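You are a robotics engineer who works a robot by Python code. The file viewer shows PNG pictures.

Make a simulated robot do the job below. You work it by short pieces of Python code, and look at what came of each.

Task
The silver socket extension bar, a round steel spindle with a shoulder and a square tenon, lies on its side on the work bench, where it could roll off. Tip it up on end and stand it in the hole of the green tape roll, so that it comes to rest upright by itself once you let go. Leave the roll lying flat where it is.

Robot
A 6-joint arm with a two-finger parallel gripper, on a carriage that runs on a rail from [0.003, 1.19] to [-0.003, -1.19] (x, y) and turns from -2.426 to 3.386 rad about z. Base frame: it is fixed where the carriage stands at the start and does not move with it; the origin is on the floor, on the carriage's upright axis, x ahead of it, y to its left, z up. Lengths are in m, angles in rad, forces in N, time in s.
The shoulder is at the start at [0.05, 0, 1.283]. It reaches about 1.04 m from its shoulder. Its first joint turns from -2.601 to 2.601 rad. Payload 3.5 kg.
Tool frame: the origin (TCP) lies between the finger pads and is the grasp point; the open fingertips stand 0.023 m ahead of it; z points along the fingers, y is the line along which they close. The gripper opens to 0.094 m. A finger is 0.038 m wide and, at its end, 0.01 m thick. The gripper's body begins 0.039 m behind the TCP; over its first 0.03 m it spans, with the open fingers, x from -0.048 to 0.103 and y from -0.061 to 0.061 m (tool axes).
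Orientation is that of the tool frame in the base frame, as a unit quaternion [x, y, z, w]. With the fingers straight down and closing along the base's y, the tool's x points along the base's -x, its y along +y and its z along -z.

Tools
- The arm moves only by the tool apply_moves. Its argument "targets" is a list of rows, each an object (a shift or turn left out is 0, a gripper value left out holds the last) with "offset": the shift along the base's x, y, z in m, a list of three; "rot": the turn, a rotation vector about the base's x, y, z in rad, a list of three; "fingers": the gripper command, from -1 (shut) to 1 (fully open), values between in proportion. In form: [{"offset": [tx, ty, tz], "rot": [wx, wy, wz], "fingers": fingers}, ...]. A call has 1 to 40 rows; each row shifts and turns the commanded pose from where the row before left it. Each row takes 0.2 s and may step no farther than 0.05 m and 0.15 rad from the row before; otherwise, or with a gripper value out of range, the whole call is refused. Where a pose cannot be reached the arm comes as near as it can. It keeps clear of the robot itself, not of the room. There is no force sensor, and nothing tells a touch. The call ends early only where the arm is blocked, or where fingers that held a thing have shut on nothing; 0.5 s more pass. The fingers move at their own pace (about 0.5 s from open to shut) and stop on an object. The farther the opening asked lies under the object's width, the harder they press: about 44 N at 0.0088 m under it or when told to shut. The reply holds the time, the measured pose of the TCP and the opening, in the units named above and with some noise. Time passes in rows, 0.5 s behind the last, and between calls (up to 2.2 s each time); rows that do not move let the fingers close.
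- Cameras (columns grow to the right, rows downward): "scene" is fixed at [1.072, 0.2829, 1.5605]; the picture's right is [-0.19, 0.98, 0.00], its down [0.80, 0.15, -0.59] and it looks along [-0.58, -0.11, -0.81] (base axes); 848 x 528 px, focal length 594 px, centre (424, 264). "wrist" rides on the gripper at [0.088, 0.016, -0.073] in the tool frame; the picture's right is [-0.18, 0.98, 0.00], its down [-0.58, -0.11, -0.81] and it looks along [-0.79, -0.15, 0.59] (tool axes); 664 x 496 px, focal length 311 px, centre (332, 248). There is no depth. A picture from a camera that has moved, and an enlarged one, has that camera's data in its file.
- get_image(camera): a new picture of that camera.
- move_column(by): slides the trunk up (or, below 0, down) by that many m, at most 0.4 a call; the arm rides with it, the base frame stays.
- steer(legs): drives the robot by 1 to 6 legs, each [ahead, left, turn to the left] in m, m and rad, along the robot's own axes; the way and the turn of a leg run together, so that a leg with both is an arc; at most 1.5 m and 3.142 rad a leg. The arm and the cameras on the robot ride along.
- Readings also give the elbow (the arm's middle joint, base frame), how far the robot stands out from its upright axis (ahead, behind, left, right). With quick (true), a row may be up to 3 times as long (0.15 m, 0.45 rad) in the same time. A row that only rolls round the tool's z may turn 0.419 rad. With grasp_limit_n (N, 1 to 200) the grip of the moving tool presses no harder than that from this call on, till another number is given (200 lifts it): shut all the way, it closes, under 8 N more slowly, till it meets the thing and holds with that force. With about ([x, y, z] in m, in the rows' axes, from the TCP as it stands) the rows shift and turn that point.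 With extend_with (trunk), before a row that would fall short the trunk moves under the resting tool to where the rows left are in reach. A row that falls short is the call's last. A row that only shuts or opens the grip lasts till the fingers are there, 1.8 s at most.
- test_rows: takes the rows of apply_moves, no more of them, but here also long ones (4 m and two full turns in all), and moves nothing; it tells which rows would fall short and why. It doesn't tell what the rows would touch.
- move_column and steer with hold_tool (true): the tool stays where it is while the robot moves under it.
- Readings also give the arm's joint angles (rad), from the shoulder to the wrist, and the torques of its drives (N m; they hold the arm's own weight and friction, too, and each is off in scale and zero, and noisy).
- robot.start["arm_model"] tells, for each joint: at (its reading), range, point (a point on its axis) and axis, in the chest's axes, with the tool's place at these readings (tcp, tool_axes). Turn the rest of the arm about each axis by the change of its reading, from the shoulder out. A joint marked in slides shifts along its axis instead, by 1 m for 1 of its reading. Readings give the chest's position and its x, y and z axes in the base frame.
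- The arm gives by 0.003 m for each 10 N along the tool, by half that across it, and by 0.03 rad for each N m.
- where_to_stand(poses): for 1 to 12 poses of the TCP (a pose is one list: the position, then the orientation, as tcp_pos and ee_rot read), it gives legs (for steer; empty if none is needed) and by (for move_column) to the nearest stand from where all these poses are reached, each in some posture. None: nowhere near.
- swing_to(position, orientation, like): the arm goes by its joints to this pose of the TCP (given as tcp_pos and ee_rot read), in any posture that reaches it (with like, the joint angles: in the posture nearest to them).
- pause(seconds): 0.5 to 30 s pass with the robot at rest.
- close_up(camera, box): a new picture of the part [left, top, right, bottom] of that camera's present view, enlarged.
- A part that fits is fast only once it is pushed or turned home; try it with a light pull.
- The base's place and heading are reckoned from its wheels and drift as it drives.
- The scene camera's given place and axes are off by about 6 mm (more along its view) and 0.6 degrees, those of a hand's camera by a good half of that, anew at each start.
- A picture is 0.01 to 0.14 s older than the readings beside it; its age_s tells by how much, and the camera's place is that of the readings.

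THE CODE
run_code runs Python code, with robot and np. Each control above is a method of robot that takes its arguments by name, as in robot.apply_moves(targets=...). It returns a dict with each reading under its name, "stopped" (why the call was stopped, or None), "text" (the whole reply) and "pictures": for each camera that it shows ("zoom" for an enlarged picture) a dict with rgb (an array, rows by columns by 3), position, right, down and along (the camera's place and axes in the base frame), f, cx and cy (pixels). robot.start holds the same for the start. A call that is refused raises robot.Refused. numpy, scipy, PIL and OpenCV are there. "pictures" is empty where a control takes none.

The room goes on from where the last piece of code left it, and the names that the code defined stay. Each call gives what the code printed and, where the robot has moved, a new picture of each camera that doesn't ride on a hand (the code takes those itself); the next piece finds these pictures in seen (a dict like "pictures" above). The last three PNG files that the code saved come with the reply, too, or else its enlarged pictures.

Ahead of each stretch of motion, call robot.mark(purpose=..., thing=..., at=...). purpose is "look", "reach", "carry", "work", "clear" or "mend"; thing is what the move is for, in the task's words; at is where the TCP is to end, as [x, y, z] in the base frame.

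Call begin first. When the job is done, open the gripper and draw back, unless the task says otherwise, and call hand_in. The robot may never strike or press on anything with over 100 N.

Request:
begin()

```text
The code runs in /workdir/runs/start0.
clock: 0.0
tcp_pos: [0.6122, -0.0327, 1.1105]
ee_rot: [0.0, 1.0, 0.0, 0.0]
width: 0.094
joint angles: [0.058, 0.0, 0.094, 0.068, 0.0, -1.571, -0.058]
joint torques: [-0.08, 0.04, 0.28, -0.14, -0.04, -0.01, 0.02]
elbow: [0.5106, -0.0256, 1.2823]
trunk travel left (down, up): [-0.808, 0.162]
robot x, y, heading: [0.0012, 0.0028, 0.001]
stands out: [0.659, 0.287, 1.4, 1.4]
chest position: [0.0001, 0.0003, 1.2831]
chest axes: [[1.0, 0.0003, 0.0], [-0.0003, 1.0, 0.0004], [0.0, -0.0004, 1.0]]
at 0 s; pictures: scene
```

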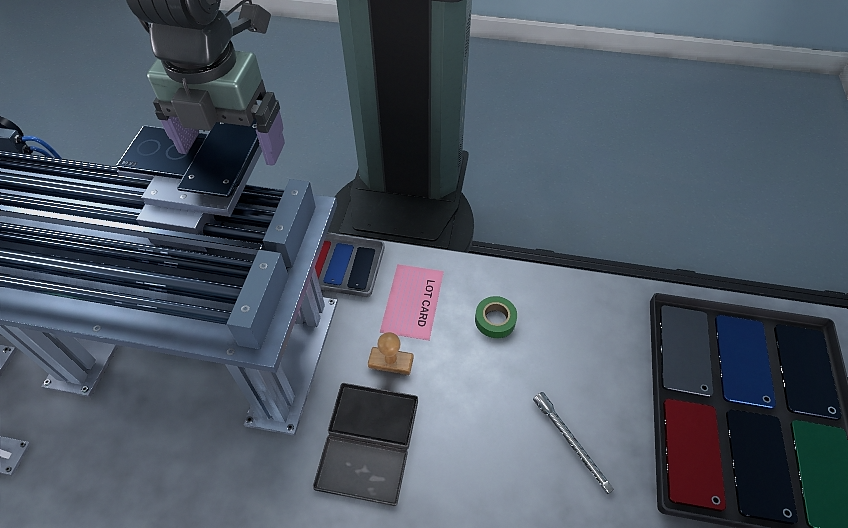

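```python
import numpy as np, json
from PIL import Image
s=robot.start
for k,v in s.items():
    if k not in('pictures',): print(k,':',v)
for c,p in s['pictures'].items():
    print(c,{k:v for k,v in p.items() if k!='rgb'})
r1=robot.close_up(camera='scene',box=[500,375,660,510])
r2=robot.close_up(camera='scene',box=[450,280,545,355])
w=robot.get_image(camera='wrist')
print(r1['text'])
for r in (r1,r2,w):
  for c,p in r['pictures'].items():
    print(c,p['rgb'].shape,{k:v for k,v in p.items() if k!='rgb'})
Image.fromarray(r1['pictures']['zoom']['rgb']).save('a.png')
Image.fromarray(r2['pictures']['zoom']['rgb']).save('b.png')
Image.fromarray(w['pictures']['wrist']['rgb']).save('c.png')
```

```text
stopped : None
text : clock: 0.0
tcp_pos: [0.6122, -0.0327, 1.1105]
ee_rot: [0.0, 1.0, 0.0, 0.0]
width: 0.094
joint angles: [0.058, 0.0, 0.094, 0.068, 0.0, -1.571, -0.058]
joint torques: [-0.08, 0.04, 0.28, -0.14, -0.04, -0.01, 0.02]
elbow: [0.5106, -0.0256, 1.2823]
trunk travel left (down, up): [-0.808, 0.162]
robot x, y, heading: [0.0012, 0.0028, 0.001]
stands out: [0.659, 0.287, 1.4, 1.4]
chest position: [0.0001, 0.0003, 1.2831]
chest axes: [[1.0, 0.0003, 0.0], [-0.0003, 1.0, 0.0004], [0.0, -0.0004, 1.0]]
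clock : 0.0
tcp_pos : [0.6122, -0.0327, 1.1105]
ee_rot : [0.0, 1.0, 0.0, 0.0]
width : 0.094
joint angles : [0.058, 0.0, 0.094, 0.068, 0.0, -1.571, -0.058]
joint torques : [-0.08, 0.04, 0.28, -0.14, -0.04, -0.01, 0.02]
elbow : [0.5106, -0.0256, 1.2823]
trunk travel left (down, up) : [-0.808, 0.162]
robot x, y, heading : [0.0012, 0.0028, 0.001]
stands out : [0.659, 0.287, 1.4, 1.4]
chest position : [0.0001, 0.0003, 1.2831]
chest axes : [[1.0, 0.0003, 0.0], [-0.0003, 1.0, 0.0004], [0.0, -0.0004, 1.0]]
arm_model : {'at': [0.05777, 0.00017, 0.0946, 0.0672, 0.00035, -1.5708, -0.05794], 'range': [[-2.56563, 2.56563], [0.0, 0.0], [0.0, 0.24435], [0.0, 0.24435], [-2.86234, 2.86234], [-2.00713, 2.00713], [-3.00197, 3.00197]], 'point': [[0.05, 0.0004, -0.11], [0.05, 0.0005, 0.0], [0.424, -0.0211, 0.0], [0.5111, -0.0262, 0.0], [0.5111, -0.0262, 0.0], [0.6109, -0.0319, 0.0], [0.6109, -0.0319, -0.065]], 'axis': [[0.0, -0.0004, -1.0], [0.0, 0.0, 0.0], [0.9983, -0.0577, 0.0], [0.9983, -0.0577, 0.0], [0.9983, -0.0577, 0.0], [-0.0577, -0.9983, 0.0], [0.0001, 0.0, -1.0]], 'slides': [False, False, True, True, False, False, False], 'tcp': [0.6109, -0.0319, -0.172], 'tool_axes': [[-1.0, -0.0002, -0.0001], [-0.0002, 1.0, 0.0], [0.0001, 0.0, -1.0]]}
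scene {'position': array([1.072 , 0.2829, 1.5605]), 'right': array([-0.1861,  0.9825,  0.    ]), 'down': array([ 0.7964,  0.1509, -0.5856]), 'along': array([-0.5754, -0.109 , -0.8106]), 'f': 594.0, 'cx': 424.0, 'cy': 264.0, 'age_s': 0.043}
wrist {'position': array([ 0.5233, -0.0151,  1.184 ]), 'right': array([0.1838, 0.983 , 0.0028]), 'down': array([ 0.5808, -0.1109,  0.8065]), 'along': array([ 0.793 , -0.1466, -0.5913]), 'f': 311.2, 'cx': 332.0, 'cy': 248.0, 'age_s': 0.038}
3.91 times; it has an f, cx and cy of its own
zoom (528, 848, 3) {'position': array([1.072 , 0.2829, 1.5605]), 'right': array([-0.1861,  0.9825,  0.    ]), 'down': array([ 0.7964,  0.1509, -0.5856]), 'along': array([-0.5754, -0.109 , -0.8106]), 'f': 2323.3, 'cx': -186.1, 'cy': -434.1, 'age_s': 0.043}
zoom (528, 848, 3) {'position': array([1.072 , 0.2829, 1.5605]), 'right': array([-0.1861,  0.9825,  0.    ]), 'down': array([ 0.7964,  0.1509, -0.5856]), 'along': array([-0.5754, -0.109 , -0.8106]), 'f': 4182.0, 'cx': -93.4, 'cy': -112.6, 'age_s': 0.043}
wrist (496, 664, 3) {'position': array([ 0.5233, -0.0151,  1.184 ]), 'right': array([0.1838, 0.983 , 0.0028]), 'down': array([ 0.5808, -0.1109,  0.8065]), 'along': array([ 0.793 , -0.1466, -0.5913]), 'f': 311.2, 'cx': 332.0, 'cy': 248.0, 'age_s': 0.038}
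at 0 s; pictures: a.png, b.png, c.png
```

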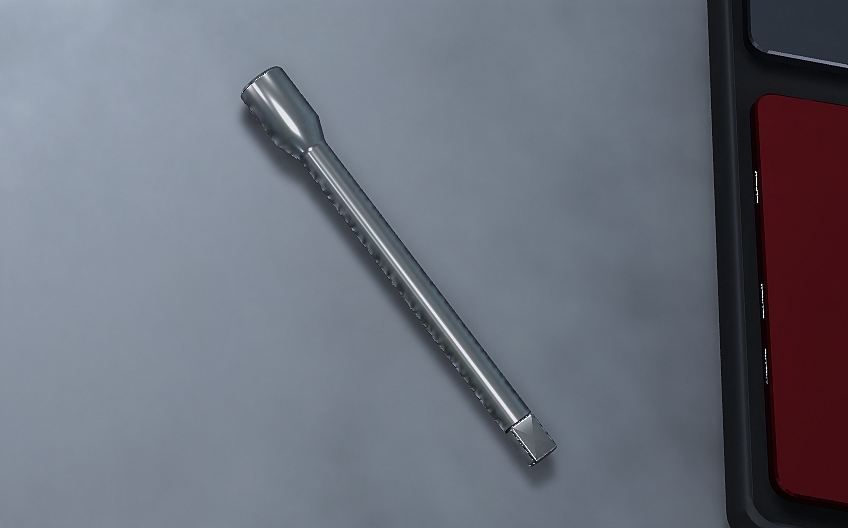

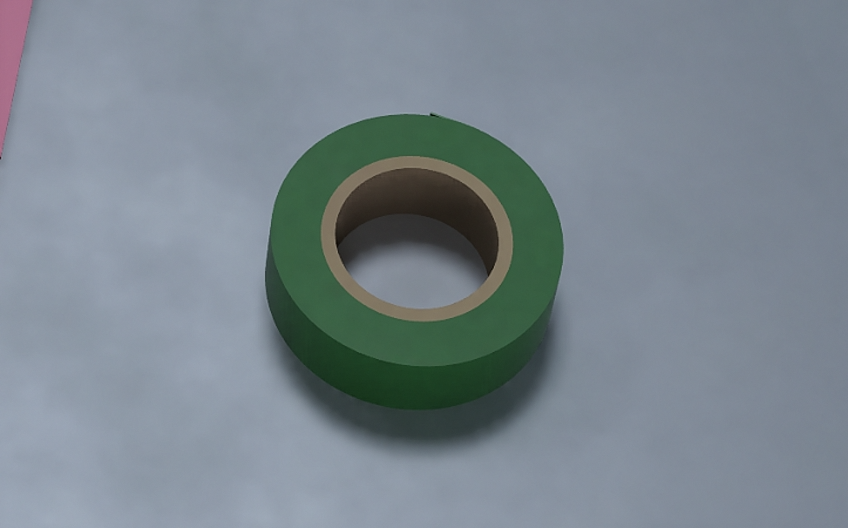

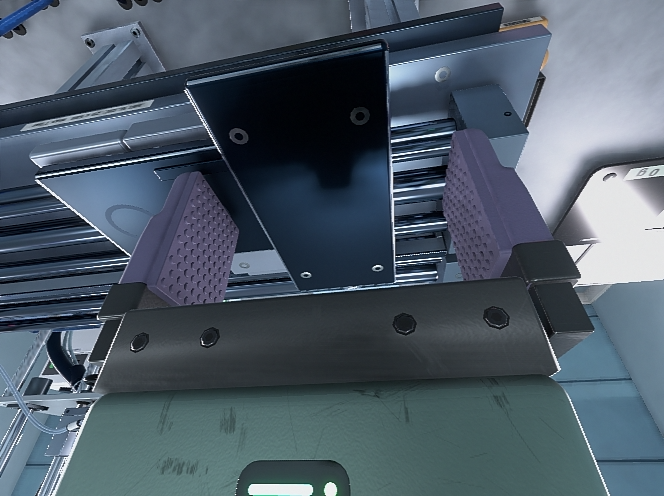

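```python
from scipy.spatial.transform import Rotation as R
def ray(p,u,v):
    d=np.array(p['along'])+np.array(p['right'])*(u-p['cx'])/p['f']+np.array(p['down'])*(v-p['cy'])/p['f']
    return np.array(p['position']),d/np.linalg.norm(d)
def onz(p,u,v,z):
    o,d=ray(p,u,v); return o+d*(z-o[2])/d[2]
def proj(p,X):
    X=np.asarray(X)-np.array(p['position'])
    a=X@np.array(p['along'])
    return np.stack([p['cx']+p['f']*(X@np.array(p['right']))/a,p['cy']+p['f']*(X@np.array(p['down']))/a],-1)
def tri(obs):
    A=np.zeros((3,3));b=np.zeros(3);rs=[ray(*o) for o in obs]
    for o,d in rs:
        M=np.eye(3)-np.outer(d,d);A+=M;b+=M@o
    X=np.linalg.solve(A,b)
    return X,[float(np.linalg.norm(np.cross(X-o,d))) for o,d in rs]
def zoom(cam,box,name=None):
    p=robot.close_up(camera=cam,box=box)['pictures']['zoom']
    if name: Image.fromarray(p['rgb']).save(name)
    return p
zb=r1['pictures']['zoom'];zr=r2['pictures']['zoom'];S0=s['pictures']['scene'];W0=w['pictures']['wrist']
np.set_printoptions(precision=4,suppress=True)
for z in (0.75,0.8,0.85,0.9):
    a=onz(zb,259,82,z);b=onz(zb,544,457,z)
    print(z,a,b,np.linalg.norm(a-b),np.degrees(np.arctan2(*(b-a)[[1,0]])),onz(zr,417,238,z+.012),np.linalg.norm(onz(zr,335,238,z+.012)-onz(zr,499,238,z+.012)))
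za=zoom('scene',[0,300,170,410],'a.png')
zw=zoom('wrist',[60,0,220,120],'b.png')
zc=zoom('scene',[100,0,380,260],'c.png')
print(robot.test_rows(targets=[{'offset':[0,0.4,0]},{'offset':[0,0,-0.25]}])['text'])
```

```text
0.75 [0.6979 0.38   0.75  ] [0.8149 0.4846 0.75  ] 0.15685721828753482 41.805588457792744 [0.5785 0.3048 0.762 ] 0.03642316384036992
0.8 [0.721  0.3741 0.8   ] [0.8307 0.4722 0.8   ] 0.1471806471408639 41.80558845779279 [0.6094 0.3034 0.812 ] 0.034142439742663594
0.85 [0.7441 0.3681 0.85  ] [0.8466 0.4597 0.85  ] 0.1375040759941931 41.80558845779276 [0.6403 0.302  0.862 ] 0.03186171564495731
0.9 [0.7672 0.3621 0.9   ] [0.8625 0.4473 0.9   ] 0.12782750484752217 41.805588457792744 [0.6712 0.3007 0.912 ] 0.02958099154725096
would fall short: row 2 (row 2: the arm can't take that pose from this posture; short by 0.25 m and 0.0 rad; the last pose is in reach with the trunk moved by -0.25 m; with extend_with the robot looks for a place from which the rows are in reach)
at 0 s; pictures: scene, a.png, b.png, c.png
```

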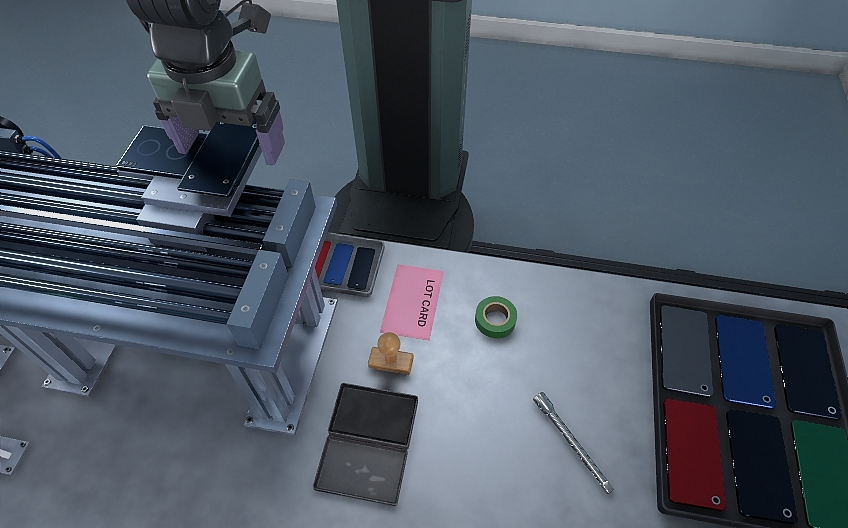

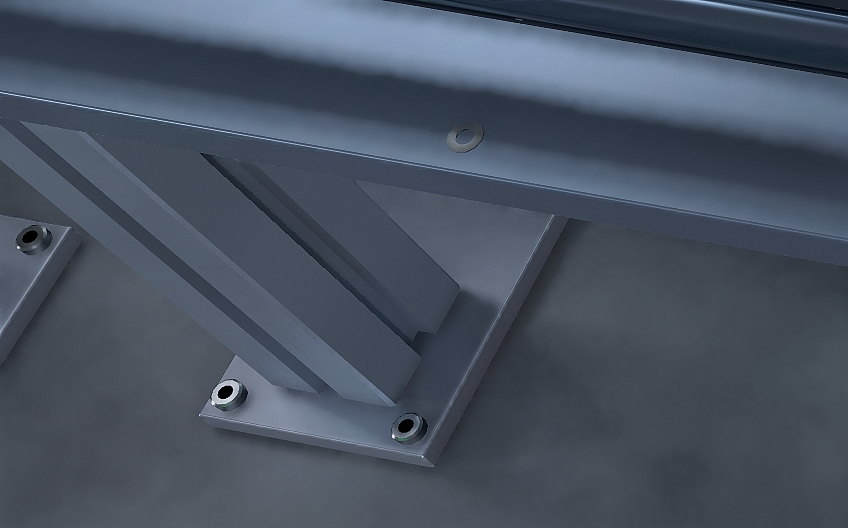

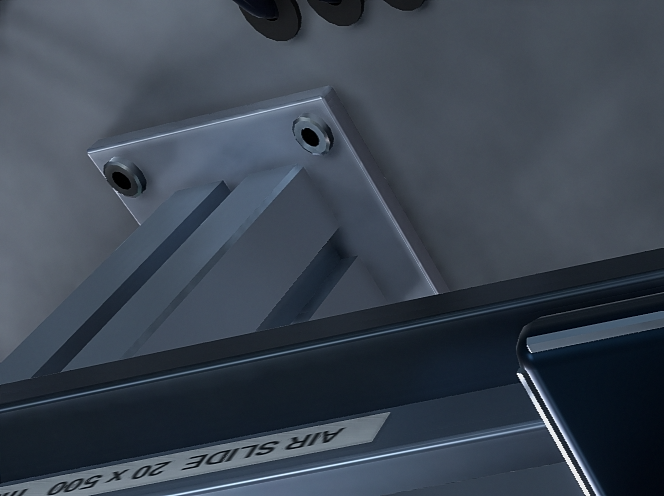

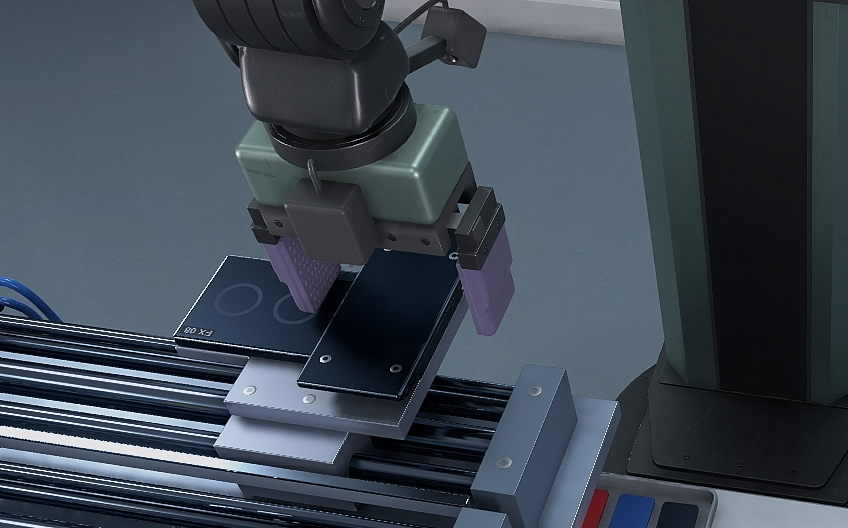

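```python
print(tri([(zc,325,358),(W0,305.5,275)]),tri([(zc,395,369),(W0,377.5,268.5)]),tri([(zc,453,256),(W0,359,116)]),tri([(zc,535,391),(W0,507,114)]))
for z in (0.72,0.75,0.78,0.8,0.82,0.85):
    print(z,onz(za,226,392,z),onz(za,406,425,z),onz(zw,120,179,z),onz(zw,309,136,z), onz(S0,289,427,z),onz(S0,331,301,z))
for dz in (0.005,-0.005,-0.01,-0.02,-0.03,-0.05,-0.08,0.03):
    print(dz,robot.test_rows(targets=[{'offset':[0,0,dz]}])['text'])
print([m for m in dir(robot) if not m.startswith('_')])
```

```text
(array([ 0.6688, -0.0552,  1.0908]), [0.0026057109585991144, 0.0026057109585991226]) (array([ 0.6702, -0.0147,  1.0907]), [0.002403250031392382, 0.0024032500313925765]) (array([ 0.5791, -0.015 ,  1.0901]), [0.0016581064918337579, 0.0016581064918337156]) (array([0.6254, 0.0487, 1.0406]), [0.006484579289005739, 0.006484579289005641])
0.72 [ 0.8003 -0.3543  0.72  ] [ 0.8    -0.2923  0.72  ] [ 0.6336 -0.3628  0.72  ] [ 0.6341 -0.295   0.72  ] [0.7998 0.0312 0.72  ] [0.5792 0.0314 0.72  ]
0.75 [ 0.81   -0.3316  0.75  ] [ 0.8097 -0.2717  0.75  ] [ 0.6265 -0.3403  0.75  ] [ 0.627  -0.2769  0.75  ] [0.8095 0.0402 0.75  ] [0.5968 0.0404 0.75  ]
0.78 [ 0.8197 -0.3088  0.78  ] [ 0.8194 -0.2512  0.78  ] [ 0.6193 -0.3178  0.78  ] [ 0.6198 -0.2588  0.78  ] [0.8192 0.0492 0.78  ] [0.6144 0.0494 0.78  ]
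0.8 [ 0.8261 -0.2937  0.8   ] [ 0.8259 -0.2375  0.8   ] [ 0.6146 -0.3028  0.8   ] [ 0.615  -0.2467  0.8   ] [0.8257 0.0551 0.8   ] [0.6261 0.0554 0.8   ]
0.82 [ 0.8326 -0.2785  0.82  ] [ 0.8323 -0.2238  0.82  ] [ 0.6098 -0.2878  0.82  ] [ 0.6102 -0.2347  0.82  ] [0.8322 0.0611 0.82  ] [0.6378 0.0614 0.82  ]
0.85 [ 0.8423 -0.2558  0.85  ] [ 0.842  -0.2033  0.85  ] [ 0.6027 -0.2654  0.85  ] [ 0.6031 -0.2166  0.85  ] [0.8419 0.0701 0.85  ] [0.6554 0.0703 0.85  ]
0.005 would fall short: row 1 (row 1: the arm can't take that pose from this posture; short by 0.005 m and 0.0 rad; no clear posture reaches the last pose from here; it does with the tool turned by [-0.262, 0.0, 0.0] rad about the base axes; with extend_with the robot looks for a place from which the rows are in reach)
-0.005 would fall short: row 1 (row 1: the arm can't take that pose from this posture; short by 0.005 m and 0.0 rad; no clear posture reaches the last pose from here; with extend_with the robot looks for a place from which the rows are in reach)
-0.01 would fall short: row 1 (row 1: the arm can't take that pose from this posture; short by 0.01 m and 0.0 rad; no clear posture reaches the last pose from here; with extend_with the robot looks for a place from which the rows are in reach)
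-0.02 would fall short: row 1 (row 1: the arm can't take that pose from this posture; short by 0.02 m and 0.0 rad; no clear posture reaches the last pose from here; with extend_with the robot looks for a place from which the rows are in reach)
-0.03 would fall short: row 1 (row 1: the arm can't take that pose from this posture; short by 0.03 m and 0.0 rad; no clear posture reaches the last pose from here; with extend_with the robot looks for a place from which the rows are in reach)
-0.05 would fall short: row 1 (row 1: the arm can't take that pose from this posture; short by 0.05 m and 0.0 rad; the last pose is in reach with the trunk moved by -0.05 m; with extend_with the robot looks for a place from which the rows are in reach)
-0.08 would fall short: row 1 (row 1: the arm can't take that pose from this posture; short by 0.08 m and 0.0 rad; no clear posture reaches the last pose from here; with extend_with the robot looks for a place from which the rows are in reach)
0.03 would fall short: row 1 (row 1: the arm can't take that pose from this posture; short by 0.03 m and 0.0 rad; no clear posture reaches the last pose from here; with extend_with the robot looks for a place from which the rows are in reach)
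['Refused', 'start']
at 0 s; pictures: scene
```

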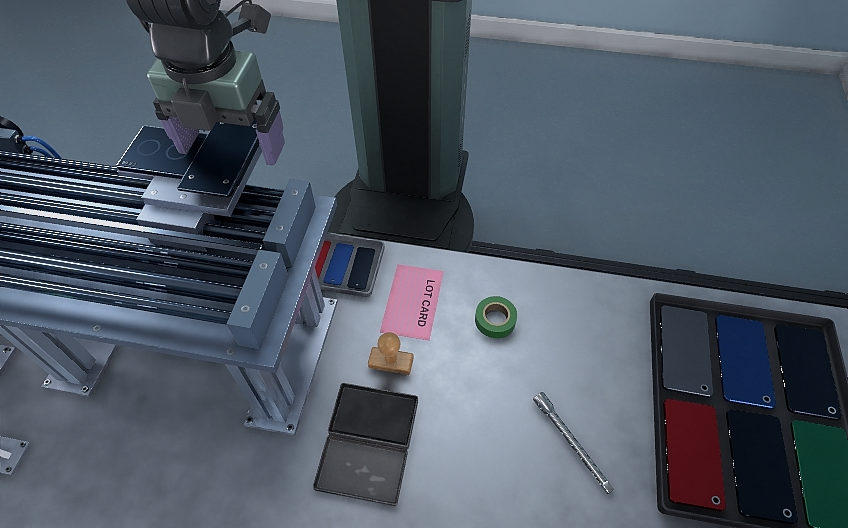

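```python
from scipy.optimize import least_squares
AM=s['arm_model']
def fk(q,chest):
    T=np.eye(4)
    for i in range(7):
        ax=np.array(AM['axis'][i]);n=np.linalg.norm(ax)
        if n<1e-6: continue
        ax/=n;dq=q[i]-AM['at'][i];M=np.eye(4)
        if AM['slides'][i]: M[:3,3]=ax*dq
        else:
            Rm=R.from_rotvec(ax*dq).as_matrix();p=np.array(AM['point'][i]);M[:3,:3]=Rm;M[:3,3]=p-Rm@p
        T=T@M
    return T[:3,:3]@np.array(AM['tcp'])+T[:3,3]+np.array(chest), T[:3,:3]@np.array(AM['tool_axes']).T
def show(r):
    for k in ('stopped','clock','tcp_pos','ee_rot','width','joint angles','joint torques','chest position'):
        print(k,r.get(k))
a=onz(zb,259,82,0.785);b=onz(zb,544,457,0.785);d=(b-a)/np.linalg.norm(b-a)
g=a+d*0.088;print(a,b,g,np.linalg.norm(b-a))
az=np.arctan2(d[1],d[0])
def ease(n,k=3):
    wv=np.minimum(np.minimum(np.arange(1,n+1),np.arange(n,0,-1)),k).astype(float);return wv/wv.sum()
p0=np.array(s['tcp_pos']);dl=g-p0;dl[2]=0
e=ease(19);cum=np.cumsum(e)
rows=[{'offset':(dl*x).tolist(),'rot':[0,0,float((az-np.pi)*x)],'fingers':float(1-1.0*c)} for x,c in zip(e,cum)]
print(max(abs(r_['rot'][2]) for r_ in rows))
print(robot.test_rows(targets=rows)['text'])
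zt=zoom('wrist',[500,100,664,330],'a.png')
print(onz(W0,610,177,0.79),onz(W0,600,280,0.79))
print('fixture corner',onz(S0,335,197,1.0),onz(S0,275,365,1.0),'stamp',onz(S0,390,360,0.79),'edge',onz(S0,470,253,0.778),onz(S0,640,279,0.778))
```

```text
[0.7141 0.3759 0.785 ] [0.826  0.4759 0.785 ] [0.7797 0.4345 0.785 ] 0.15008361848486515
0.14187926407456297
every row is in reach
[0.9438 0.3708 0.79  ] [1.3106 0.5211 0.79  ]
fixture corner [0.5922 0.0772 1.    ] [0.8298 0.0798 1.    ] stamp [0.7009 0.163  0.79  ] edge [0.4805 0.248  0.778 ] [0.4814 0.5219 0.778 ]
at 0 s; pictures: scene, a.png
```

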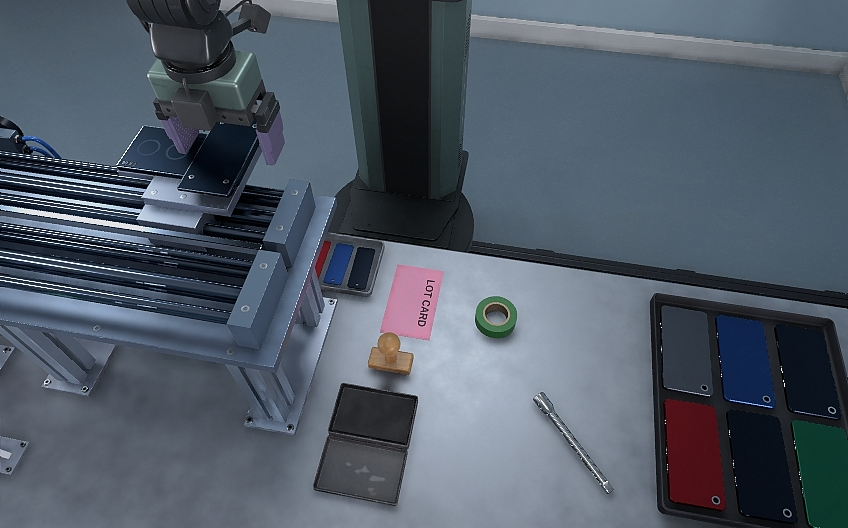

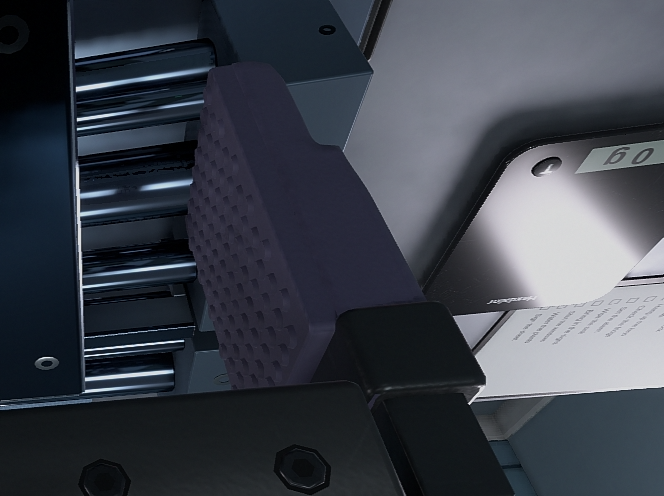

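```python
robot.mark(purpose='reach',thing='silver socket extension bar',at=[float(g[0]),float(g[1]),0.803])
r=robot.move_column(by=0.04);show(r)
assert r['stopped'] is None
r=robot.apply_moves(targets=rows);show(r)
R1=r
W1=robot.get_image(camera='wrist')['pictures']['wrist'];Image.fromarray(W1['rgb']).save('a.png')
print({k:v for k,v in W1.items() if k!='rgb'})
print(proj(W1,a),proj(W1,b),proj(W1,[0.6,0.304,0.797]))
```

```text
stopped None
clock 1.1
tcp_pos [0.6102, -0.0316, 1.1499]
ee_rot [0.0, 1.0, 0.0, 0.0]
width 0.094
joint angles [0.058, 0.0, 0.094, 0.068, 0.0, -1.571, -0.058]
joint torques [0.12, 0.03, -0.27, -0.16, 0.0, -0.04, 0.03]
chest position [0.0009, -0.0006, 1.3229]
stopped None
clock 5.2
tcp_pos [0.7803, 0.435, 1.1514]
ee_rot [0.934, 0.357, 0.001, 0.001]
width 0.0468
joint angles [-0.539, 0.0, 0.237, 0.213, -0.003, -1.571, 2.951]
joint torques [-0.54, 0.02, 0.44, 0.22, -0.05, -0.06, -0.02]
chest position [0.0008, -0.0005, 1.3229]
{'position': array([0.8557, 0.483 , 1.2222]), 'right': array([ 0.5173, -0.8558,  0.0043]), 'down': array([-0.5087, -0.3035,  0.8056]), 'along': array([-0.6882, -0.4189, -0.5924]), 'f': 311.2, 'cx': 332.0, 'cy': 248.0, 'age_s': 0.022}
[344.846   55.9657] [ 319.6804 -121.042 ] [343.8121 150.1304]
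at 5 s; pictures: scene, a.png
```

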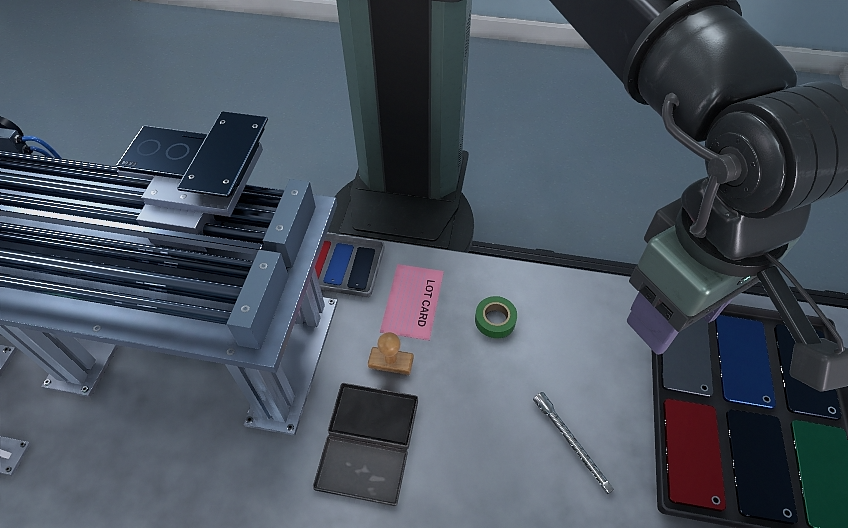

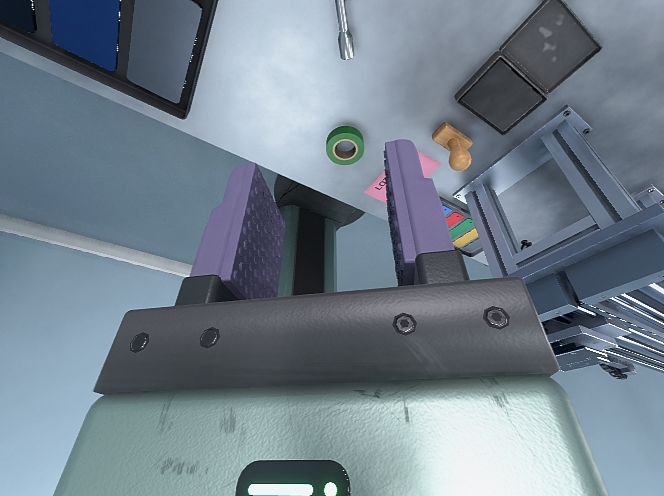

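```python
S1=seen['scene']
w1b=zoom('wrist',[290,0,400,83],'a.png')
w1r=zoom('wrist',[290,105,400,188],'b.png')
w1f=zoom('wrist',[420,0,664,200],'c.png')
for p in (w1b,w1r,w1f): print({k:v for k,v in p.items() if k!='rgb'})
```

```text
{'position': array([0.8557, 0.483 , 1.2222]), 'right': array([ 0.5173, -0.8558,  0.0043]), 'down': array([-0.5087, -0.3035,  0.8056]), 'along': array([-0.6882, -0.4189, -0.5924]), 'f': 1859.6, 'cx': 254.3, 'cy': 1482.0, 'age_s': 0.022}
{'position': array([0.8557, 0.483 , 1.2222]), 'right': array([ 0.5173, -0.8558,  0.0043]), 'down': array([-0.5087, -0.3035,  0.8056]), 'along': array([-0.6882, -0.4189, -0.5924]), 'f': 1859.6, 'cx': 254.3, 'cy': 854.6, 'age_s': 0.022}
{'position': array([0.8557, 0.483 , 1.2222]), 'right': array([ 0.5173, -0.8558,  0.0043]), 'down': array([-0.5087, -0.3035,  0.8056]), 'along': array([-0.6882, -0.4189, -0.5924]), 'f': 771.7, 'cx': -159.4, 'cy': 615.0, 'age_s': 0.022}
at 5 s; pictures: a.png, b.png, c.png
```

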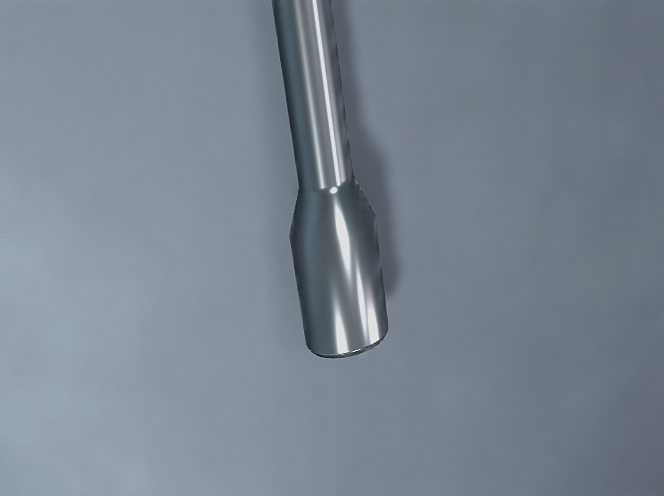

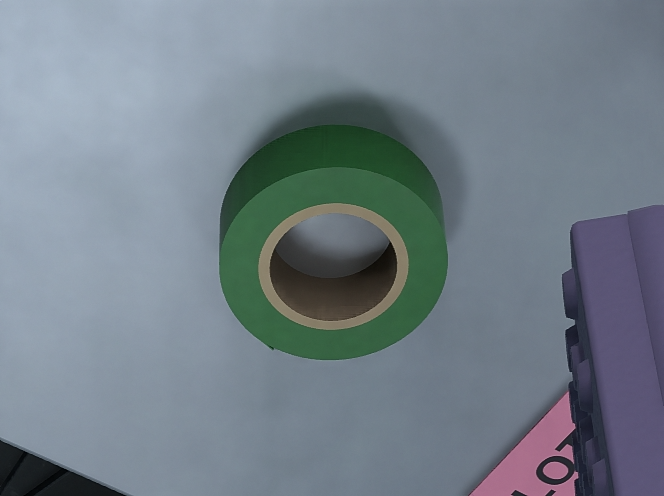

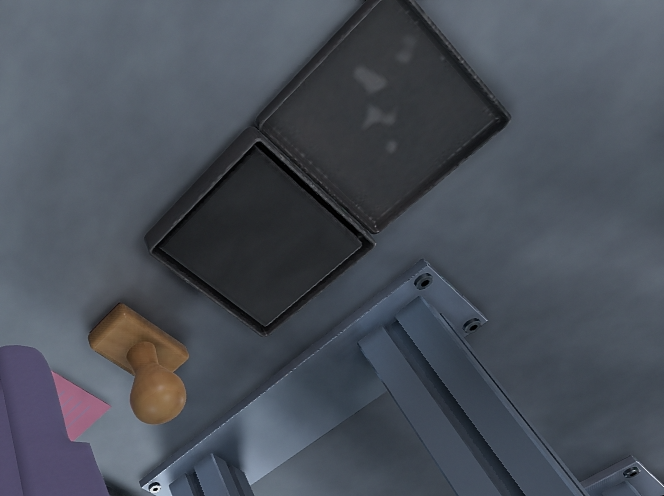

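```python
t1=tri([(zr,417,238),(w1r,333.5,266.5)]);t2=tri([(zb,260,83),(w1b,347,338)]);t3=tri([(S0,289,427),(w1f,423,281)]);t4=tri([(S0,331,301),(w1f,154,488)])
print(t1,t2,t3,t4,sep='\n')
assert t2[0][2]<0.82 and t1[0][2]<0.83
r=robot.move_column(by=-0.28);show(r);R2=r
W2=robot.get_image(camera='wrist')['pictures']['wrist'];Image.fromarray(W2['rgb']).save('a.png')
print({k:v for k,v in W2.items() if k!='rgb'})
print(proj(W2,a),proj(W2,b),proj(W2,[0.6,0.304,0.797]))
```

```text
(array([0.603 , 0.3038, 0.8002]), [0.0007952567796670177, 0.0007952567796671152])
(array([0.7185, 0.375 , 0.7945]), [0.00024056290755400492, 0.0002405629075541163])
(array([0.8206, 0.051 , 0.7874]), [0.0010079490275965617, 0.0010079490275965498])
(array([0.6181, 0.0513, 0.7864]), [3.78507057868614e-05, 3.785070578682655e-05])
stopped None
clock 8.8
tcp_pos [0.7799, 0.4342, 0.8709]
ee_rot [0.934, 0.357, 0.001, 0.001]
width 0.0468
joint angles [-0.538, 0.0, 0.236, 0.213, -0.003, -1.567, 2.95]
joint torques [-0.2, 0.01, 0.34, 0.07, -0.05, 0.01, 0.02]
chest position [-0.0008, -0.0011, 1.0425]
{'position': array([0.8546, 0.482 , 0.9441]), 'right': array([ 0.5169, -0.856 ,  0.0049]), 'down': array([-0.5103, -0.3035,  0.8047]), 'along': array([-0.6873, -0.4185, -0.5938]), 'f': 311.2, 'cx': 332.0, 'cy': 248.0, 'age_s': 0.036}
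[355.0726 216.1329] [304.3893 -49.4934] [350.5194 308.5848]
at 9 s; pictures: scene, a.png
```

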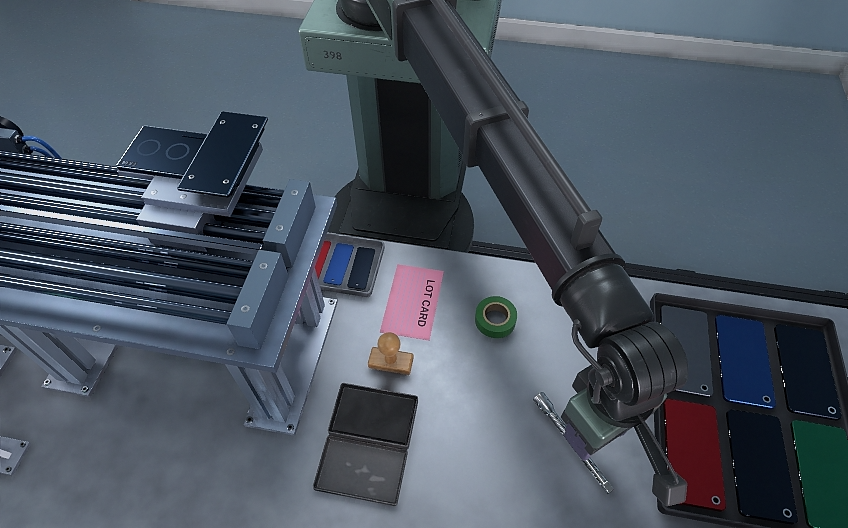

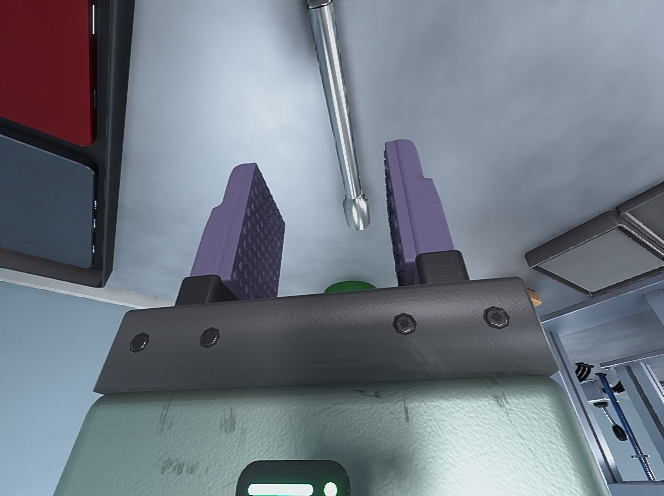

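```python
S2=seen['scene']
w2b=zoom('wrist',[300,165,410,248],'a.png')
w2t=zoom('wrist',[250,0,410,120],'b.png')
s2g=zoom('scene',[520,380,690,500],'c.png')
for p in (w2b,w2t): print({k:v for k,v in p.items() if k!='rgb'})
```

```text
{'position': array([0.8546, 0.482 , 0.9441]), 'right': array([ 0.5169, -0.856 ,  0.0049]), 'down': array([-0.5103, -0.3035,  0.8047]), 'along': array([-0.6873, -0.4185, -0.5938]), 'f': 1859.6, 'cx': 194.6, 'cy': 496.0, 'age_s': 0.036}
{'position': array([0.8546, 0.482 , 0.9441]), 'right': array([ 0.5169, -0.856 ,  0.0049]), 'down': array([-0.5103, -0.3035,  0.8047]), 'along': array([-0.6873, -0.4185, -0.5938]), 'f': 1286.2, 'cx': 340.3, 'cy': 1025.1, 'age_s': 0.036}
at 9 s; pictures: a.png, b.png, c.png
```

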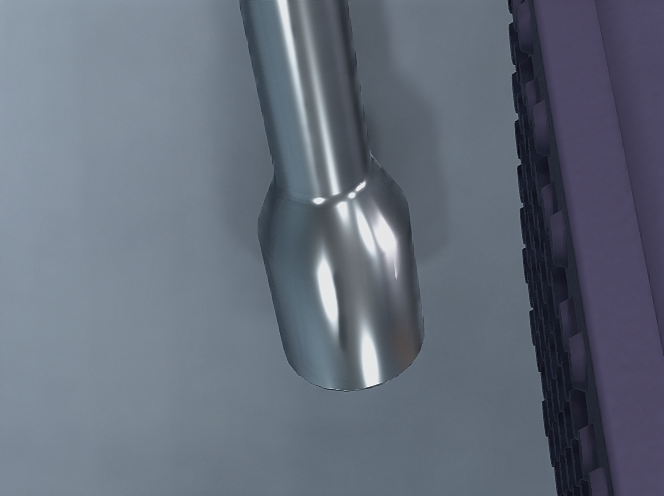

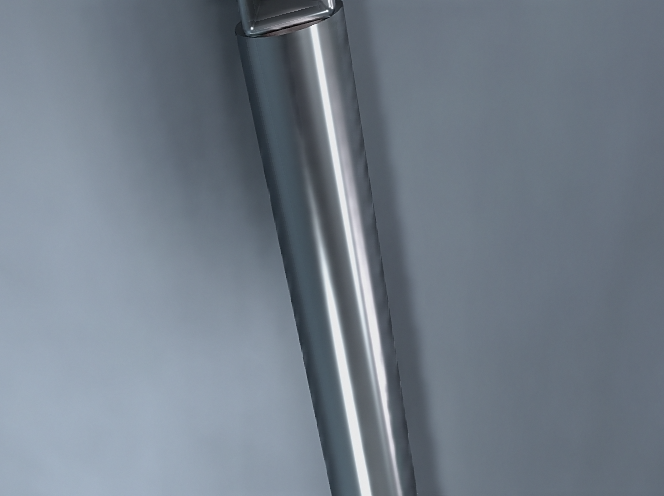

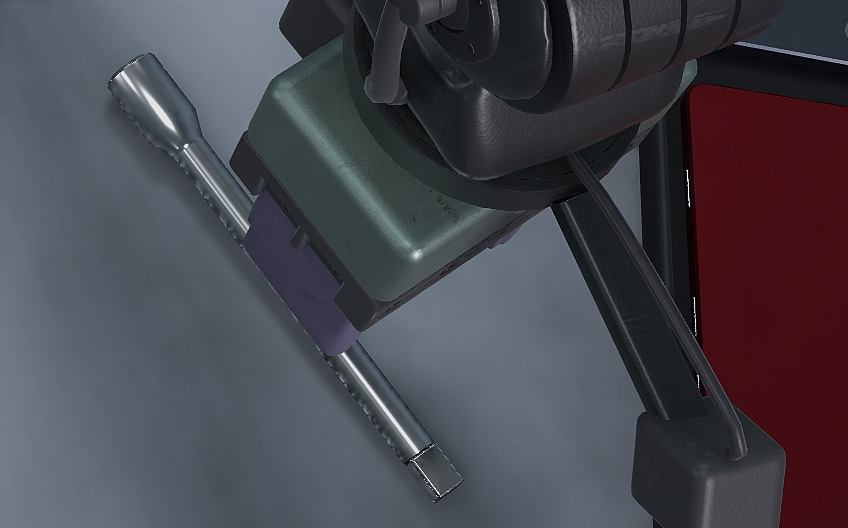

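```python
w2l=zoom('wrist',[0,120,160,300],'a.png')
w2r=zoom('wrist',[504,170,664,310],'b.png')
w2f=zoom('wrist',[200,120,460,310],'c.png')
```

```text
at 9 s; pictures: a.png, b.png, c.png
```

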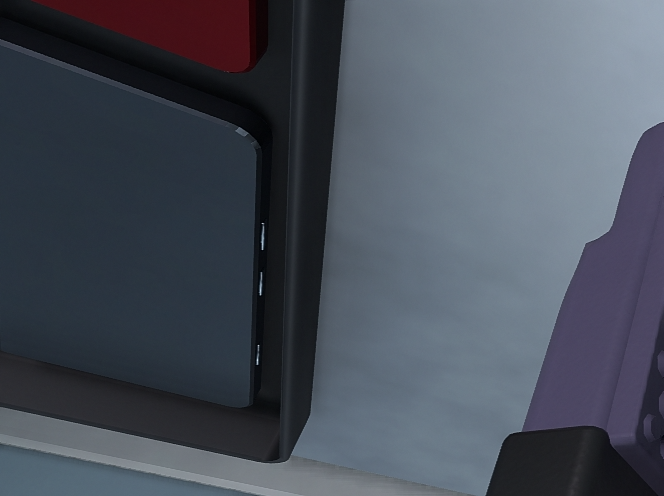

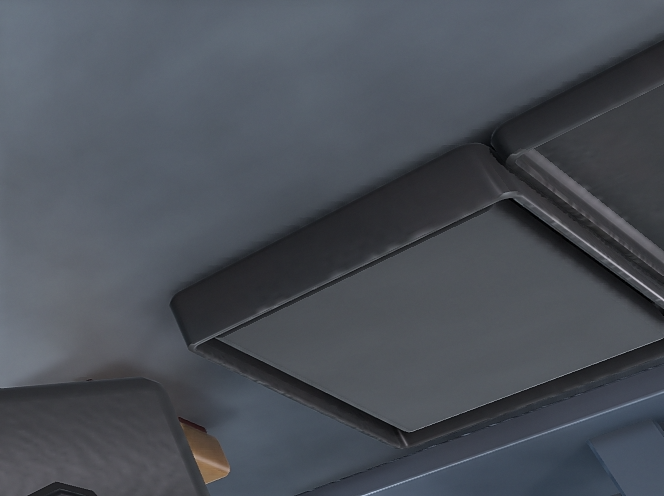

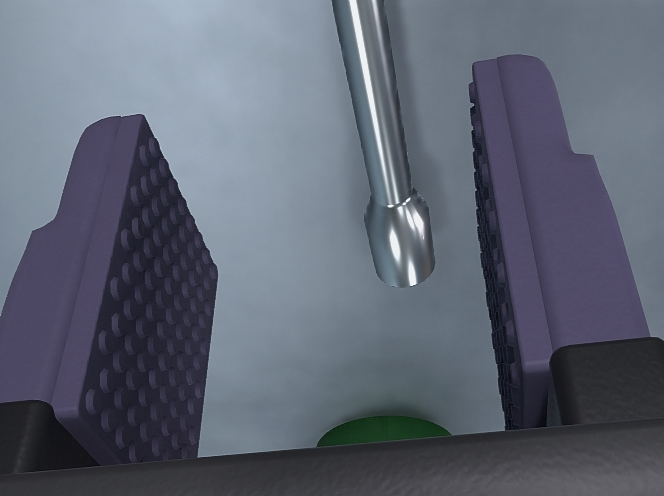

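```python
import cv2
def toolT(r):
    return np.array(r['tcp_pos']),R.from_quat(r['ee_rot']).as_matrix()
p2,M2=toolT(R2)
for sy in (-1,1):
    for sx in (1,-1):
        print(sy,sx,proj(w2f,p2+M2@np.array([sx*0.019,sy*(0.0234+0.001),0.023])),proj(W0,toolT(s)[0]+toolT(s)[1]@np.array([sx*0.019,sy*(0.047+0.001),0.023])))
print('neck',tri([(w1b,326,183),(w2b,322.5,163.5)]),tri([(zb,313,151),(w2b,322.5,163.5)]))
print('cone',tri([(w1b,333,226.5),(w2b,332.5,212)]))
print('pad',tri([(w1f,262,148),(w2r,505,198)]),tri([(w1f,263,324),(w2r,408,432)]),tri([(w1f,164,245),(w2r,215,338)]))
def up(p,box,k,name):
    im=Image.fromarray(p['rgb']).crop(box);im.resize((im.width*k,im.height*k),Image.BICUBIC).save(name)
up(w1b,(260,150,420,370),4,'a.png');up(w2b,(230,120,450,410),3,'b.png');up(zb,(225,50,365,190),6,'c.png')
```

```text
-1 1 [163.1026 107.334 ] [199.7109 171.6597]
-1 -1 [236.8476 272.7749] [240.1724 231.8844]
1 1 [498.7484  52.8907] [454.3104 131.0472]
1 -1 [504.0934 238.5968] [443.3661 206.2638]
neck (array([0.7386, 0.3939, 0.7912]), [0.0004812636481020438, 0.0004812636481019066]) (array([0.7396, 0.3952, 0.7928]), [1.967247976109738e-05, 1.96724797611522e-05])
cone (array([0.7328, 0.3884, 0.791 ]), [0.0005261093585331114, 0.000526109358533285])
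pad (array([0.8152, 0.2029, 0.7922]), [0.001503025612150117, 0.0015030256121502375]) (array([0.753 , 0.1141, 0.7952]), [0.0009326007702523376, 0.0009326007702520603]) (array([0.754 , 0.2072, 0.7947]), [0.0022704120642341014, 0.0022704120642344024])
at 9 s; pictures: a.png, b.png, c.png
```

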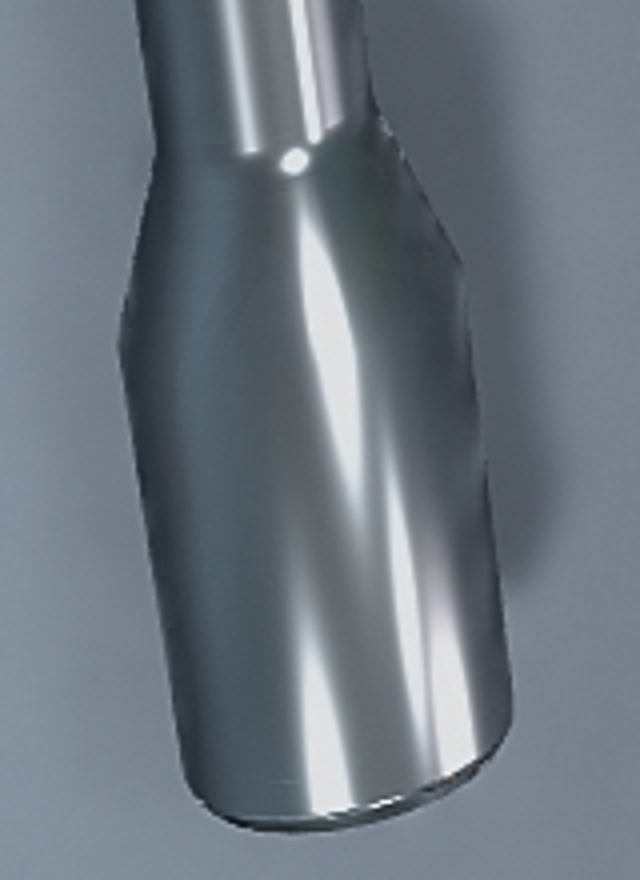

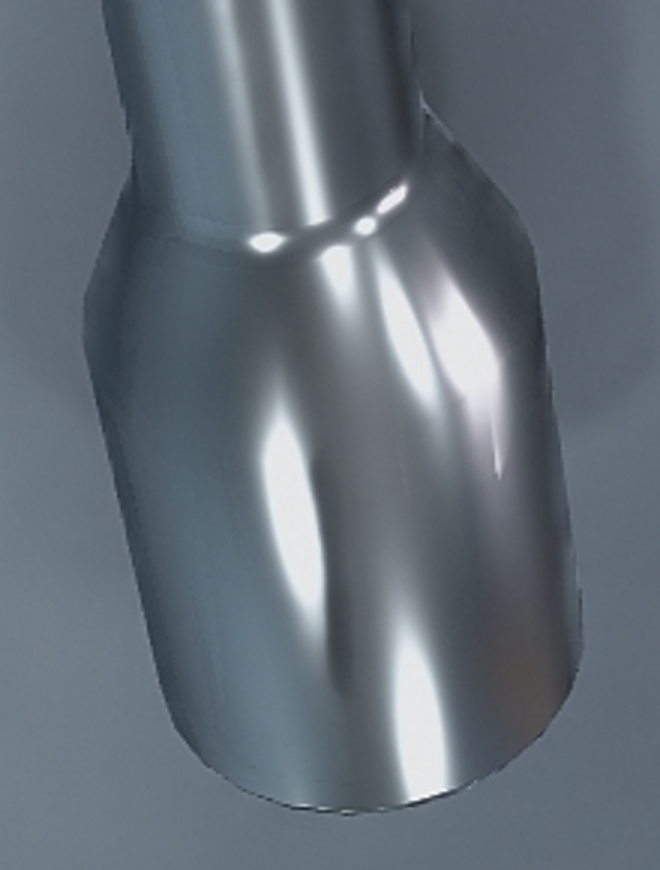

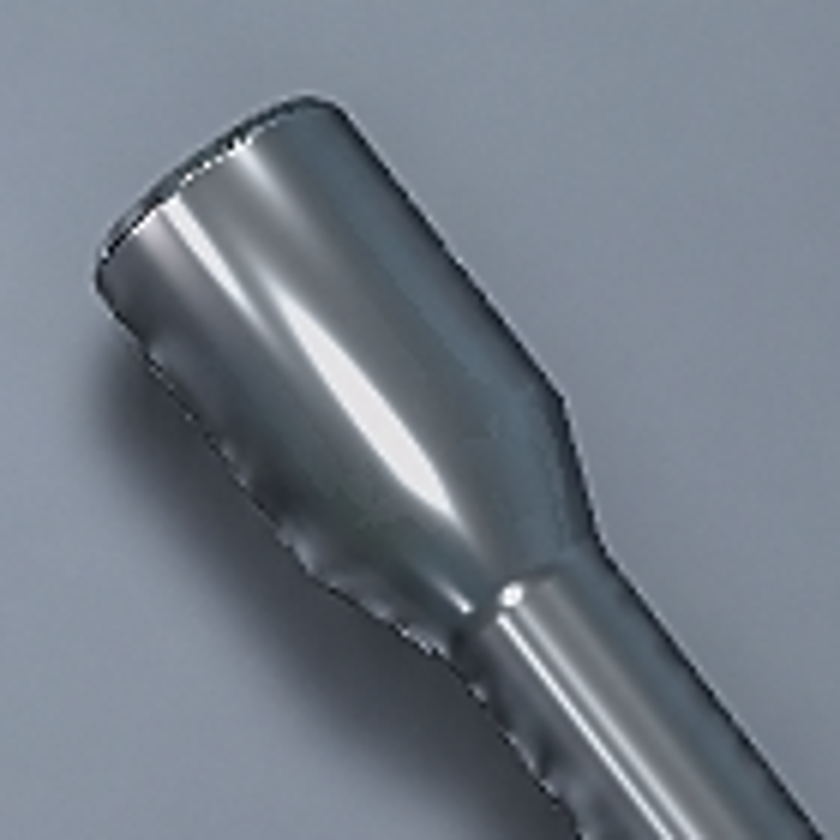

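```python
M0=R.from_quat([0,1,0,0]).as_matrix()
def axes(p): return np.stack([p['right'],p['down'],p['along']],1)
Mg=R.from_rotvec([0,0,az-np.pi]).as_matrix()@M0
Cs=[R.from_matrix(M0.T@axes(W0)),R.from_matrix(toolT(R1)[1].T@axes(W1)),R.from_matrix(toolT(R2)[1].T@axes(W2))]
Cw=R.concatenate(Cs).mean().as_matrix();print(Cw.T,[ (c*R.from_matrix(Cw).inv()).as_rotvec() for c in Cs])
cw=np.array([0.088,0.016,-0.073])
poses=[(np.array([0.6112,-0.0317,1.1110]),M0),(np.array([0.7795,0.4352,1.1509]),axes(W1)@Cw.T),(np.array([0.7795,0.4352,0.8706]),axes(W2)@Cw.T)]
def wcam(p,pose,x,n=np.zeros(6)):
    P,M=pose;M=R.from_rotvec(n[3:]).as_matrix()@M
    A=M@R.from_rotvec(x[3:6]).as_matrix()@Cw
    return dict(position=P+n[:3]+M@(cw+x[:3]),right=A[:,0],down=A[:,1],along=A[:,2],f=p['f'],cx=p['cx'],cy=p['cy'])
def scam(p,x):
    A=R.from_rotvec(x[3:6]).as_matrix()@axes(S0)
    return dict(position=S0['position']+x[:3],right=A[:,0],down=A[:,1],along=A[:,2],f=p['f'],cx=p['cx'],cy=p['cy'])
def closest(c,uv,A,D):
    o,dd=ray(c,*uv);n=np.cross(dd,D);n/=np.linalg.norm(n)
    t=np.linalg.lstsq(np.stack([D,-dd],1),o-A,rcond=None)[0]
    return abs((o-A)@n),t[0]
def hit(c,uv,A,D,r):
    o,dd=ray(c,*uv);op=(o-A)-((o-A)@D)*D;dp=dd-(dd@D)*D
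    aa=dp@dp;bb=op@dp;cc=op@op-r*r;t=(-bb-np.sqrt(max(bb*bb-aa*cc,0)))/aa
    return (o+dd*t-A)@D
def res(x,verbose=False):
    xw,xs=x[:6],x[6:12];n1,n2=x[12:18],x[18:24]
    A=x[24:27];D=np.array([np.cos(x[27])*np.cos(x[28]),np.sin(x[27])*np.cos(x[28]),np.sin(x[28])])
    rs,rh,sc,sn,se,bump=x[29:35]
    out=list(xw[:3]/0.002)+list(xw[3:]/0.004)+list(xs[:3]/0.005)+list(xs[3:]/0.007)
    for n in (n1,n2): out+=list(n[:3]/0.0004)+list(n[3:]/0.001)
    c1=wcam(w1b,poses[1],xw,n1);c2=wcam(w2b,poses[2],xw,n2);c2t=wcam(w2t,poses[2],xw,n2);cs=scam(zb,xs)
    sil=[(c1,(299.3,187.5),rh,sn),(c1,(353,175),rh,sn),(c1,(289.8,236.3),rs,sc),(c1,(375.5,216.3),rs,sc),(c1,(305.8,342.5),rs,None),(c1,(388.3,327.5),rs,None),(c1,(272,0),rh,None),(c1,(331,0),rh,None),
     (c2,(264,120),rh,None),(c2,(366,120),rh,None),(c2,(239,0),rh,None),(c2,(348,0),rh,None),(c2,(258,234),rs,sc),(c2,(286.7,358.3),rs,None),(c2,(408.7,206.7),rs,sc),(c2,(424,333.3),rs,None),
     (cs,(241.2,98.3),rs,None),(cs,(275.8,145.3),rs,sc),(cs,(282.5,68),rs,None),(cs,(319.3,116.3),rs,sc),(cs,(300,160.3),rh,sn),(cs,(325.7,140.8),rh,sn),(cs,(505,432),rh,se),(cs,(531,412),rh,se),
     (c2t,(235,30),rh,se),(c2t,(343,6),rh,se),(c2t,(331,496),rh,None),(c2t,(417,496),rh,None)]
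    for c,uv,r_,st in sil:
        dist,t=closest(c,uv,A,D);out.append((dist-r_)/0.0002)
        if st is not None: out.append((t-st)/0.0006)
    for c,uv,r_,st in [(c1,(332.5,355.5),rs,0),(c1,(356.3,350.8),rs,0),(c2,(346.7,390.7),rs,0),(c2,(380,385),rs,0),(c2,(316.7,385),rs,0),(c2,(333.3,199.3),rh,sn),(c1,(333,188),rh,sn),(cs,(255,80.8),rs,0),(cs,(265,74.2),rs,0),(c2t,(290,32),rh,se)]:
        out.append((hit(c,uv,A,D,r_)-st)/0.0004)
    I=(np.zeros(3),np.eye(3))
    for p,wd,sx,sy,uv in [(w2f,.0468,1,-1,(143,114)),(w2f,.0468,-1,-1,(218,270)),(w2f,.0468,1,1,(473,63)),(zt,.094,1,1,(209,68)),(W0,.094,1,-1,(200,172))]:
        c=wcam(p,I,xw);out+=list((proj(c,[sx*0.0185,sy*(wd/2+bump),0.0227])-uv)/p['f']*0.12/0.0007)
    for o1,o2 in [((zr,417,238),(w1r,333.5,266.5)),((S0,289,427),(w1f,423,281)),((S0,331,301),(w1f,154,488))]:
        oa,da=ray(scam(o1[0],xs),*o1[1:]);ob,db=ray(wcam(o2[0],poses[1],xw,n1),*o2[1:]);n=np.cross(da,db);out.append((oa-ob)@n/np.linalg.norm(n)/(0.0004 if o1[0] is zr else 0.001))
    for o1,o2 in [((zc,325,358),(W0,305.5,275)),((zc,395,369),(W0,377.5,268.5)),((zc,453,256),(W0,359,116))]:
        oa,da=ray(scam(o1[0],xs),*o1[1:]);ob,db=ray(wcam(o2[0],poses[0],xw),*o2[1:]);n=np.cross(da,db);out.append((oa-ob)@n/np.linalg.norm(n)/0.001)
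    return np.array(out)
x0=np.r_[np.zeros(24),0.717,0.375,0.792,az,-0.02,0.009,0.006,0.022,0.03,0.137,0.001]
sol=least_squares(res,x0,x_scale=0.001);x=sol.x;sd=np.sqrt(np.diag(np.linalg.inv(sol.jac.T@sol.jac)))
print('wrist',x[:6],sd[:6]);print('scene',x[6:12],sd[6:12]);print('bar',x[24:],sd[24:],np.degrees(x[27:29]),np.degrees(az));print(np.round(sol.fun,1))
XW,XS=x[:6].copy(),x[6:12].copy();BA=x.copy()
print('roll top',tri([(scam(zr,XS),417,238),(wcam(w1r,poses[1],XW,x[12:18]),333.5,266.5)]))
```

```text
[[-0.185   0.9827 -0.0024]
 [-0.581  -0.1114 -0.8062]
 [-0.7926 -0.1477  0.5916]] [array([-0.0003, -0.0005, -0.0012]), array([ 0.0006, -0.0005,  0.0004]), array([-0.0003,  0.001 ,  0.0008])]
wrist [ 0.0004  0.0021 -0.0003  0.003  -0.0026 -0.0013] [0.0009 0.0005 0.0012 0.002  0.0023 0.003 ]
scene [-0.0021 -0.0022  0.0012 -0.0049 -0.0024 -0.0022] [0.0028 0.0036 0.0027 0.0039 0.004  0.0035]
bar [ 0.7159  0.371   0.7888  0.7324 -0.0222  0.009   0.0055  0.0208  0.0291
  0.1358  0.0008] [0.0012 0.0008 0.0014 0.0035 0.01   0.0001 0.0001 0.0003 0.0003 0.0006
 0.0005] [41.9657 -1.272 ] 41.80558845779279
[ 0.2  1.  -0.2  0.7 -0.7 -0.3 -0.4 -0.4  0.2 -0.7 -0.3 -0.3 -0.3  0.2
  0.2  0.1  0.4 -0.   0.3 -0.2 -0.1 -0.  -0.1  0.   0.1 -0.2 -0.  -0.1
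 -0.2 -0.   0.2  0.2  0.  -0.4 -0.1  0.1 -0.   0.4 -0.   0.5 -0.1  0.5
 -0.5  0.1  0.  -1.   0.2  1.  -1.1  0.4  0.2  0.5  0.2 -0.   0.5 -0.2
 -1.   0.1 -0.9 -0.2 -0.   0.1  0.1 -0.4  0.7 -0.3 -0.5 -0.1 -0.1 -0.4
  0.2 -0.1  0.5  0.2  0.6  0.3  0.3 -0.   0.3  0.6 -0.2 -0.1  0.3 -0.
 -0.3 -0.3  0.5 -0.2  0.1 -0.6 -0.3  0.7]
roll top (array([0.5998, 0.2989, 0.7968]), [0.00010576978907943623, 0.00010576978907944486])
at 9 s; pictures: none, as the robot has not moved
```

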